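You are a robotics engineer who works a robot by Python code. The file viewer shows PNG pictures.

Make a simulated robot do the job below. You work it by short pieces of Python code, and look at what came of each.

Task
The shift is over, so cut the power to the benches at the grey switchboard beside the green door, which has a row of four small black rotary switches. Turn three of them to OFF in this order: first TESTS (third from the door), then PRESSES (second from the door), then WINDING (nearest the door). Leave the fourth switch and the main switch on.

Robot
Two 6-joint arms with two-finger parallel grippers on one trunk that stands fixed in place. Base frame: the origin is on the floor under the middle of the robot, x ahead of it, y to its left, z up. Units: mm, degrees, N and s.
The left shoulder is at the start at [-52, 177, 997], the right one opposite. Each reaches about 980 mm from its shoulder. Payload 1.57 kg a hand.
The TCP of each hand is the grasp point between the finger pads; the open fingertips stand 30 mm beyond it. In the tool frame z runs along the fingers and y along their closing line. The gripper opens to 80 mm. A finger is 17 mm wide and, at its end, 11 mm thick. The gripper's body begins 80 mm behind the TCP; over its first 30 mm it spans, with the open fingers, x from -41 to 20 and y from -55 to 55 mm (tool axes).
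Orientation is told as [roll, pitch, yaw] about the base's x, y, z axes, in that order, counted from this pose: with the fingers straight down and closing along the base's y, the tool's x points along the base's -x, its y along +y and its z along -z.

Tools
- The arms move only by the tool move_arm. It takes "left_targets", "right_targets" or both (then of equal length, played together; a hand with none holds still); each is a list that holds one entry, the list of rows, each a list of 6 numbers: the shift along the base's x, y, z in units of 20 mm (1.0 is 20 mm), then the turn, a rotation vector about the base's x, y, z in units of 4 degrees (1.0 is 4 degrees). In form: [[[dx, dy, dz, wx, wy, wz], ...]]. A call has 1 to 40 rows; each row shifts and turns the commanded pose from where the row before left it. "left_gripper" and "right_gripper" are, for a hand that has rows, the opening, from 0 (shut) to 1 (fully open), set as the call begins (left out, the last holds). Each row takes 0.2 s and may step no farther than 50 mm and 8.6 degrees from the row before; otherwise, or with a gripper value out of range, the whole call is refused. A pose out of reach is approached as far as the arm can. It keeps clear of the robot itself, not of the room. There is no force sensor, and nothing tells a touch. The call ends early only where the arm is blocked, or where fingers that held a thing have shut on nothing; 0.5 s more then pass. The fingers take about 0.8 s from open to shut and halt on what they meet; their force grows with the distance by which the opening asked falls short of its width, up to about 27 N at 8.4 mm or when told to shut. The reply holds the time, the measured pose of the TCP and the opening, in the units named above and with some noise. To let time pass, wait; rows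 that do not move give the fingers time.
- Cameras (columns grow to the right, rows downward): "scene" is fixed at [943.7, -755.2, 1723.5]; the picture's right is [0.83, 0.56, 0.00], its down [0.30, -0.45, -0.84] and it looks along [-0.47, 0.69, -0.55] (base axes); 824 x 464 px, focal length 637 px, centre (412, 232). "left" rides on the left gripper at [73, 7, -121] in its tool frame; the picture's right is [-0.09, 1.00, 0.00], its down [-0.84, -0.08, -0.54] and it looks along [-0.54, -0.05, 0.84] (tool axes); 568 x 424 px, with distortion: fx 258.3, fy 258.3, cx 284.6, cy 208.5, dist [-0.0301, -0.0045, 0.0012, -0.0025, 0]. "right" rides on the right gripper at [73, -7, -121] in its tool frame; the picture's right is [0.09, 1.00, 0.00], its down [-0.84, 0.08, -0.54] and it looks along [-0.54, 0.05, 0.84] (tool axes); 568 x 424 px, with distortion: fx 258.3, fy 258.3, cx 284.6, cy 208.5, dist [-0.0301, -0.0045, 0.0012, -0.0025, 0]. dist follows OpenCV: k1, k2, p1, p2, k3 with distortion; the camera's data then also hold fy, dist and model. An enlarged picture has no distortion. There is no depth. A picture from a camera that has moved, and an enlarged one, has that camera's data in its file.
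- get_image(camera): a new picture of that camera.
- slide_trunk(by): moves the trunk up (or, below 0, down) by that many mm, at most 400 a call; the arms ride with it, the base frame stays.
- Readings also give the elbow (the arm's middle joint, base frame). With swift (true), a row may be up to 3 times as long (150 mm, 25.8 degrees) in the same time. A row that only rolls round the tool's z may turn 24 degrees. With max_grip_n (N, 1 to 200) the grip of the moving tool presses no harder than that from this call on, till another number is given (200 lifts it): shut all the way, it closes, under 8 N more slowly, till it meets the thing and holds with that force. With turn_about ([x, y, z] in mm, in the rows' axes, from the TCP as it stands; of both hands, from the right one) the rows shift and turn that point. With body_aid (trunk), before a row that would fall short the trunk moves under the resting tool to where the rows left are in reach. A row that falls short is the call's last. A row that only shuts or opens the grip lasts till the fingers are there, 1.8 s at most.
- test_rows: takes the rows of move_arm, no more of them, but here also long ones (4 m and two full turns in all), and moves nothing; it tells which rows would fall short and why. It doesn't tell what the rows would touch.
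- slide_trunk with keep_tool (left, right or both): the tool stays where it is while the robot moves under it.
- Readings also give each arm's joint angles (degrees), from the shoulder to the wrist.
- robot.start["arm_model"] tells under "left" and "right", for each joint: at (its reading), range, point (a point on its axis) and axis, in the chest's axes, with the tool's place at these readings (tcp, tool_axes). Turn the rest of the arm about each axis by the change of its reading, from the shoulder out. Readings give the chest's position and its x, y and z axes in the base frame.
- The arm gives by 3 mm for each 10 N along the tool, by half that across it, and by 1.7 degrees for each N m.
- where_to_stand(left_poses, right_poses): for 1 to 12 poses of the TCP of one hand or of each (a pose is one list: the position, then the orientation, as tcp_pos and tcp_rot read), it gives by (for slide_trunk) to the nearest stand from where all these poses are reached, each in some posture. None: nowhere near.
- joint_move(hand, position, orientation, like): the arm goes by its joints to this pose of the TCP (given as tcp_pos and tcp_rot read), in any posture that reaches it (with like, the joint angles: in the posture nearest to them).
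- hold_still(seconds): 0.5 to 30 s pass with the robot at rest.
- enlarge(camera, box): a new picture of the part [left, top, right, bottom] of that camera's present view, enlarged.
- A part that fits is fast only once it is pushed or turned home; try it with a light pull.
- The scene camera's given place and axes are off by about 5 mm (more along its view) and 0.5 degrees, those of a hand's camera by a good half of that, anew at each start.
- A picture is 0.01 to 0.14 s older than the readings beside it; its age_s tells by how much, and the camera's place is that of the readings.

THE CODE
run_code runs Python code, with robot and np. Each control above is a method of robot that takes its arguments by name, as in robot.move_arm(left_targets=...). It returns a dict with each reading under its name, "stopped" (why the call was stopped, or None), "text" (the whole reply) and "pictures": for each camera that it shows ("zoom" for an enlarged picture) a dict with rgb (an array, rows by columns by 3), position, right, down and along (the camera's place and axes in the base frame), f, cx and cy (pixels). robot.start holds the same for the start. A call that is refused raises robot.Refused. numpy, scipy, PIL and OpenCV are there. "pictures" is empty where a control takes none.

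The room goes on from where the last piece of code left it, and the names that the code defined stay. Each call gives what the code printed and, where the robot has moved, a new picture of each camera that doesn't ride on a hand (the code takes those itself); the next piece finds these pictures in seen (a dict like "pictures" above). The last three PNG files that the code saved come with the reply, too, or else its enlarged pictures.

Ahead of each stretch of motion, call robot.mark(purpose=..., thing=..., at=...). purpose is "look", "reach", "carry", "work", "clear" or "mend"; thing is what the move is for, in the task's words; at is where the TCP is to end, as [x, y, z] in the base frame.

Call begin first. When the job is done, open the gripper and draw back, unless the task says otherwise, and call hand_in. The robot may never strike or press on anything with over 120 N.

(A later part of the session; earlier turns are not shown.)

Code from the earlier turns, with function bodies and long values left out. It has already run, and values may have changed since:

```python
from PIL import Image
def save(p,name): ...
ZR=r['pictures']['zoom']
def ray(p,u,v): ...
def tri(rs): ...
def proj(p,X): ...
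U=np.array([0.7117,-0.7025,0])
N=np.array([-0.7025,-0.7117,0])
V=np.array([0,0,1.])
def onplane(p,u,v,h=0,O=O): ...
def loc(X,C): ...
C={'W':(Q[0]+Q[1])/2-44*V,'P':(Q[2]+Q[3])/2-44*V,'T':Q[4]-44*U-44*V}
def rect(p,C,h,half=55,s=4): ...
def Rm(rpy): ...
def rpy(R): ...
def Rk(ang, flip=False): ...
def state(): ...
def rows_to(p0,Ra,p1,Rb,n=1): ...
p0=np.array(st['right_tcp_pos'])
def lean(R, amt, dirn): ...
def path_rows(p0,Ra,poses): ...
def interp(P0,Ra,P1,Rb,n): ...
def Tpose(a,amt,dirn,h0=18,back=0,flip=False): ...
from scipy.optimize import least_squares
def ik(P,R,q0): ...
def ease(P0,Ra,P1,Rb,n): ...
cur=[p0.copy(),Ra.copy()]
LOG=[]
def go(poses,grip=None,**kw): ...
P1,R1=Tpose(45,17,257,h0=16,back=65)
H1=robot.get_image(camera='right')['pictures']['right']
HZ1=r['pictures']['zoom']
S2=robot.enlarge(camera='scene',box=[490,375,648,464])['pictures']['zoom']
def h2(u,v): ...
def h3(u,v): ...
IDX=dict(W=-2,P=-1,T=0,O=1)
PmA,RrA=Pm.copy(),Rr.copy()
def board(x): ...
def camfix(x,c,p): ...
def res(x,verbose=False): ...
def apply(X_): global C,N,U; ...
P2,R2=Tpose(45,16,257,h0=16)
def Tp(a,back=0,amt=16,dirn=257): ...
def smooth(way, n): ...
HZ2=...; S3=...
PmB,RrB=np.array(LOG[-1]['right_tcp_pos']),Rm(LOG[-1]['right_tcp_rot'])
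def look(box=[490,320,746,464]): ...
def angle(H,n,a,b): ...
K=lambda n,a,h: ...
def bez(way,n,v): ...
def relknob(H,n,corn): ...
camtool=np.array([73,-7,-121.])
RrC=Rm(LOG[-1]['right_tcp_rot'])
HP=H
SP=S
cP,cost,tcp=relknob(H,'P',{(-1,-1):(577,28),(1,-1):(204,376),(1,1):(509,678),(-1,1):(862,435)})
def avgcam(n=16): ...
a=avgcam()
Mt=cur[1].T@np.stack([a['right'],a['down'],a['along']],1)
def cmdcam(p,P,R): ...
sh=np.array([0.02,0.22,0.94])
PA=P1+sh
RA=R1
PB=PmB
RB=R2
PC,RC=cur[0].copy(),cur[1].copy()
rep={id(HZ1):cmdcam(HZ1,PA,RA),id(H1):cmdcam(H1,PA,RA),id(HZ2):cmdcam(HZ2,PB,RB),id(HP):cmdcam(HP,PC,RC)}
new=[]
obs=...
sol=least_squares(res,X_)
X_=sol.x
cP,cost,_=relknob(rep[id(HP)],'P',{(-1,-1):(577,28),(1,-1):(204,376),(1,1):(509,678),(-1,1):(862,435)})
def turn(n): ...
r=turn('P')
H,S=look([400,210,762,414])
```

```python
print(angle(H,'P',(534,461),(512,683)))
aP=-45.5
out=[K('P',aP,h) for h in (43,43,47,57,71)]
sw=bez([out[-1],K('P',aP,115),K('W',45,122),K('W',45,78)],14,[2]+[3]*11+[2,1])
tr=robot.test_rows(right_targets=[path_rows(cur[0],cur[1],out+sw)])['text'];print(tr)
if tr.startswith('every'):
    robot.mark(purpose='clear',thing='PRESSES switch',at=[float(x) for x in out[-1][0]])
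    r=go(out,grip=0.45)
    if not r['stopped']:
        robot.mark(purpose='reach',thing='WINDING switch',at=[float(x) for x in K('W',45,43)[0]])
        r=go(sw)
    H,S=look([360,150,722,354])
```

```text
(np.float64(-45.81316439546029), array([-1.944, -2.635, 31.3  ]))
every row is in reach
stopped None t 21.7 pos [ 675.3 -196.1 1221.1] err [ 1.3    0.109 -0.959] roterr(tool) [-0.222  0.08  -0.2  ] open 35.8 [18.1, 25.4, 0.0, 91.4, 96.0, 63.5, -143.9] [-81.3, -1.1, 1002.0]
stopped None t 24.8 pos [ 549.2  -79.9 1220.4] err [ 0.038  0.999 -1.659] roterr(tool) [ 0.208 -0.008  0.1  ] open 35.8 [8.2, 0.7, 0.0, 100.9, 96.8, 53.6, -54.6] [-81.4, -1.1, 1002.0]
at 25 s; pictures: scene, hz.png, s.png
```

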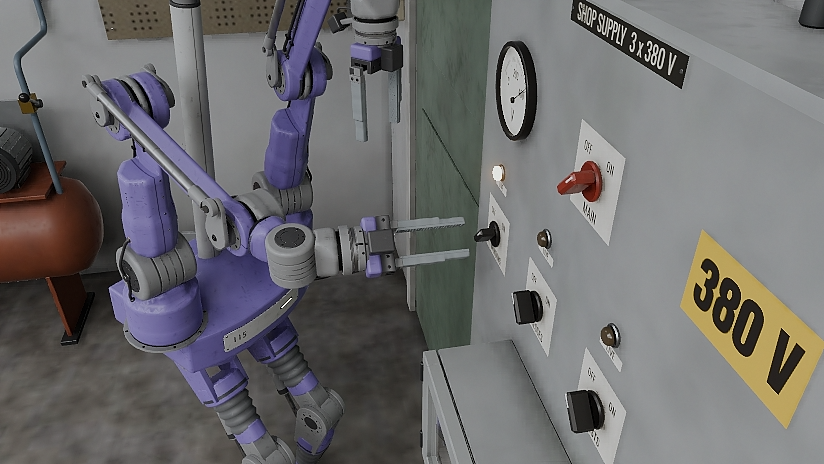

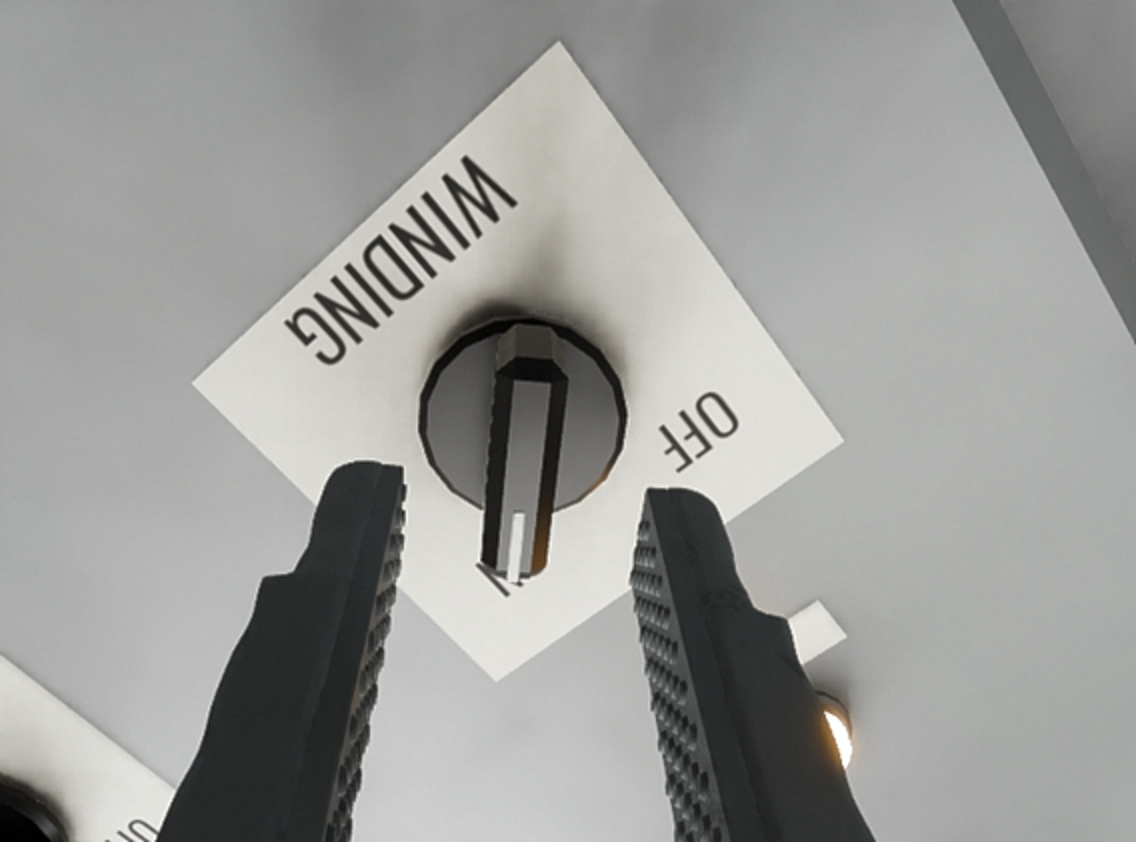

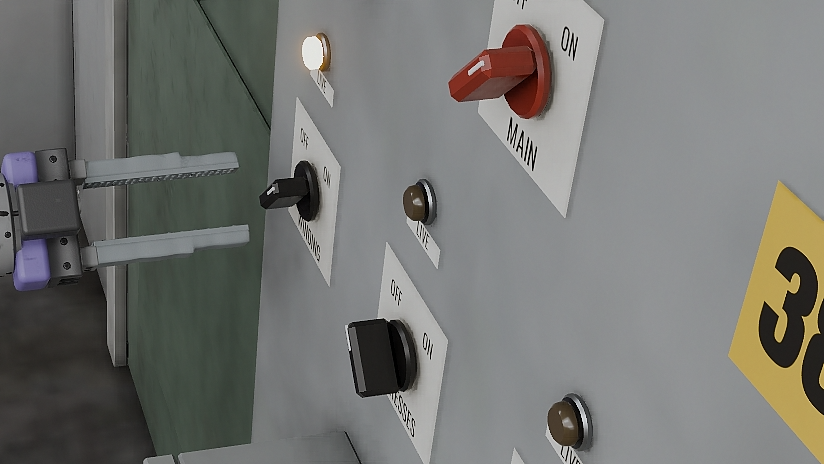

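```python
cW,cost,_=relknob(cmdcam(H,*cur),'W',{(-1,-1):(559,40),(1,-1):(191,383),(1,1):(496,682),(-1,1):(845,440)})
print(cW,cost,loc(cur[0],cW),C['W'])
if np.linalg.norm(cW-C['W'])<4:
    C['W']=cW+0.7*U
    r=turn('W')
    H,S=look([360,150,722,354])
```

```text
[ 604.081  -25.651 1222.241] 0.18268469927522293 [ 0.353 -0.182 77.9  ] [ 604.401  -25.83  1222.059]
stopped None t 26.3 pos [ 575.9  -56.1 1221.8] err [ 1.777  0.405 -0.441] roterr(tool) [ 0.137  0.062 -0.1  ] open 35.8 [4.6, 4.3, 0.0, 100.0, 97.2, 50.0, -55.2] [-81.4, -1.1, 1002.0]
stopped None t 27.0 pos [ 575.5  -55.8 1222.3] err [1.377 0.705 0.059] roterr(tool) [ 0.108 -0.008  0.   ] open 12.0 [4.6, 4.3, 0.0, 100.0, 97.3, 50.1, -55.3] [-81.6, -1.0, 1002.0]
stopped None t 29.9 pos [ 573.6  -54.7 1222.1] err [-0.523  1.805 -0.141] roterr(tool) [-0.062 -0.063  0.5  ] open 11.9 [4.5, 4.1, 0.0, 100.1, 97.3, 50.1, -145.3] [-81.9, 0.7, 1001.2]
at 30 s; pictures: scene, hz.png, s.png
```

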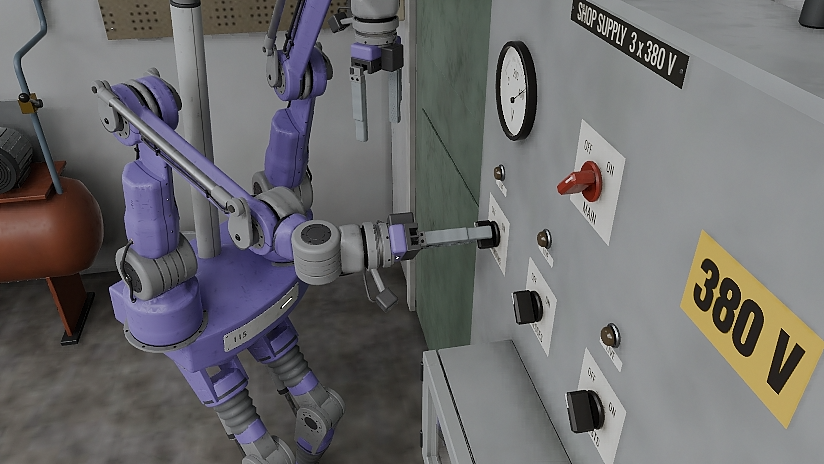

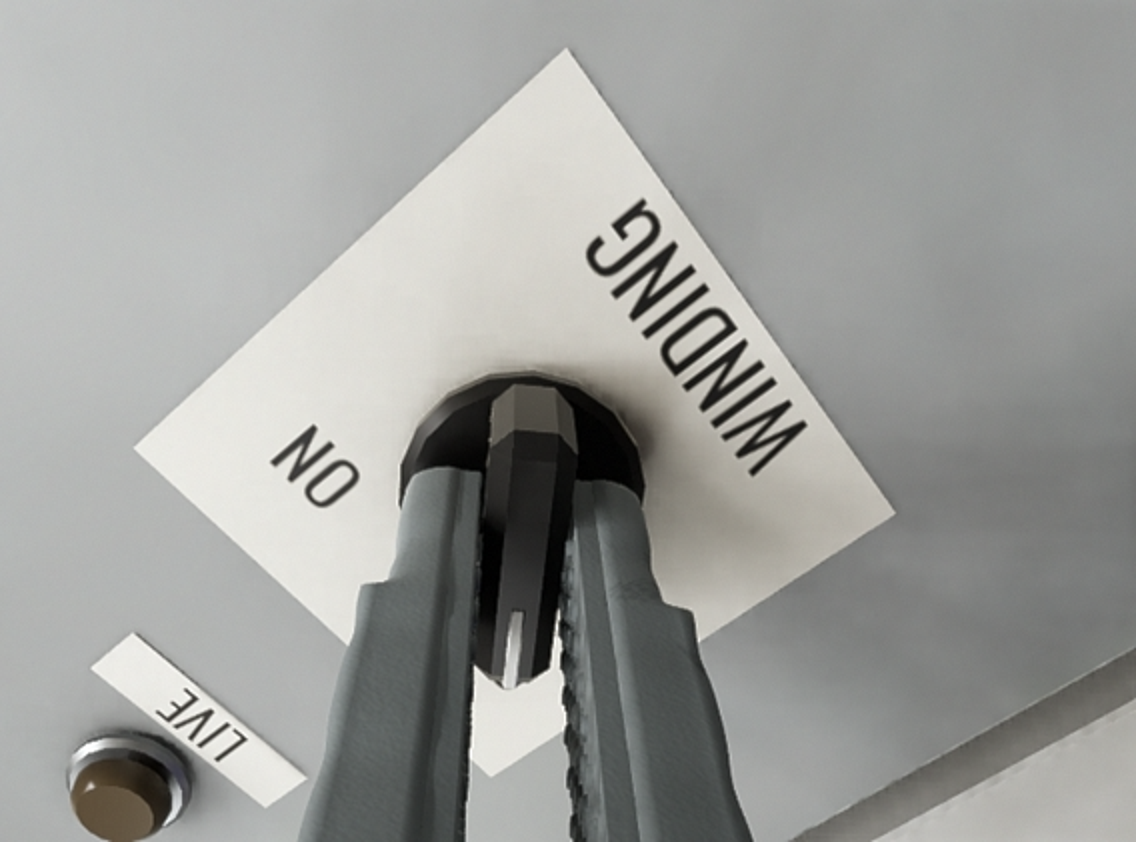

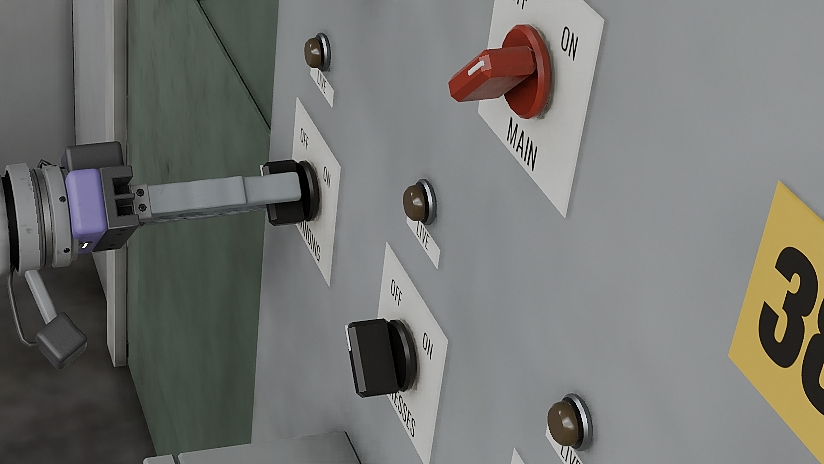

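```python
out=[K('W',-45.5,h) for h in (43,43,47,58,77,101,127,153,176,192,200)]
tr=robot.test_rows(right_targets=[path_rows(cur[0],cur[1],out)])['text'];print(tr)
if tr.startswith('every'):
    robot.mark(purpose='clear',thing='WINDING switch',at=[float(x) for x in out[-1][0]])
    r=go(out,grip=1.0)
Hf=robot.get_image(camera='right')['pictures']['right'];Image.fromarray(Hf['rgb']).resize((1136,848),Image.BICUBIC).save('h.png')
ims=[]
for n,(cx,cy,w) in dict(W=(493,230,160),P=(535,305,180),T=(595,405,200)).items():
    h=w*464/824
    p=robot.enlarge(camera='scene',box=[cx-w/2,cy-h/2,cx+w/2,cy+h/2])['pictures']['zoom']
    ims.append(rect(camfix(X_,'s',p),X_[:3]+U*IDX[n]*X_[4],31.8,half=27.5,s=8))
Image.fromarray(np.hstack(ims)).save('rect.png')
```

```text
every row is in reach
stopped None t 33.2 pos [ 464.3 -167.4 1220.8] err [ 1.364 -0.05  -1.441] roterr(tool) [-0.022  0.079  0.1  ] open 79.7 [24.1, -8.7, 0.0, 102.3, 95.9, 69.5, -143.1] [-82.4, -1.0, 1000.2]
at 33 s; pictures: scene, h.png, rect.png
```

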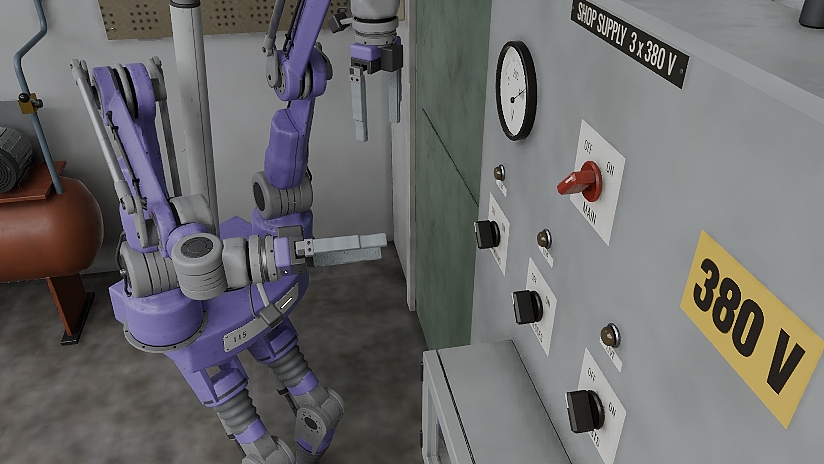

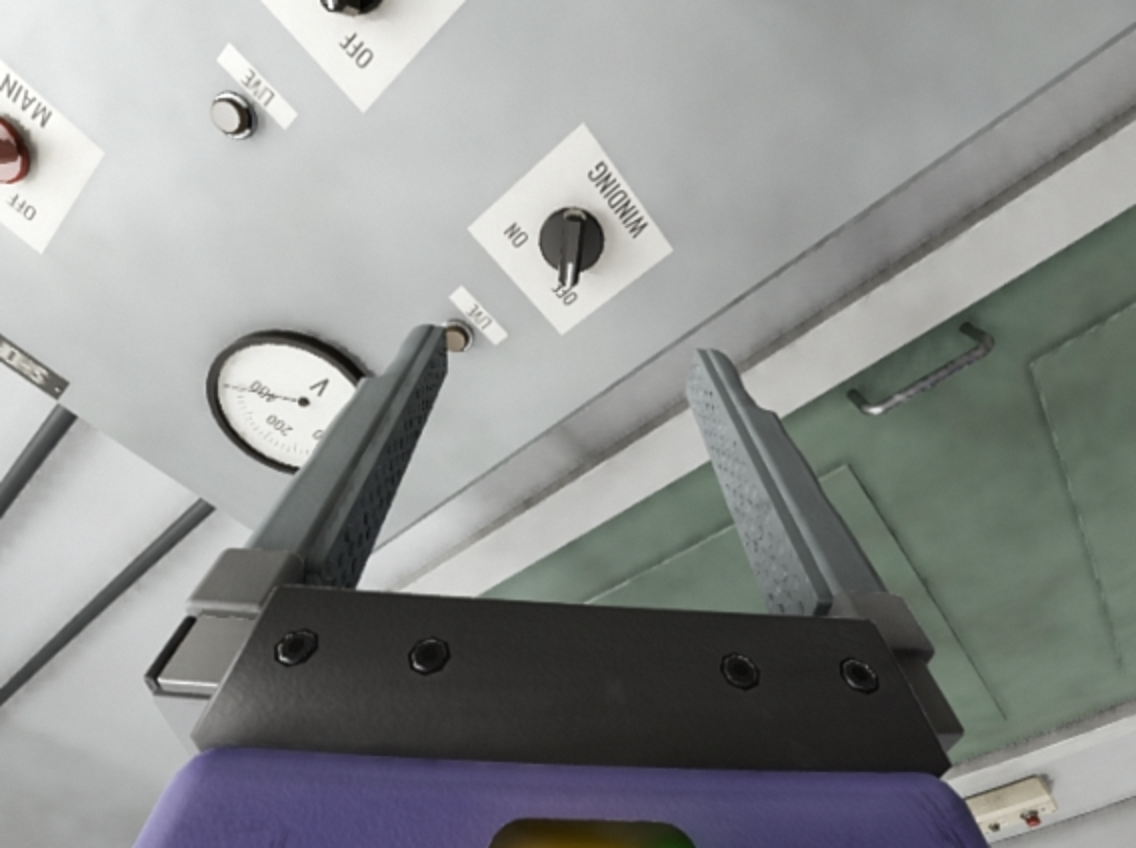

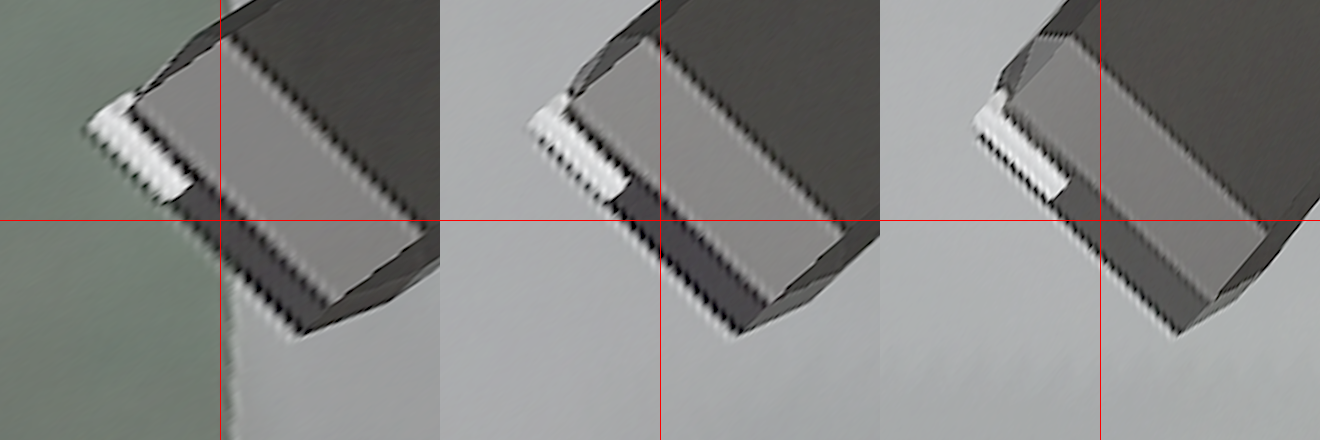

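Request:
hand_in()

```text
Handed in.
```

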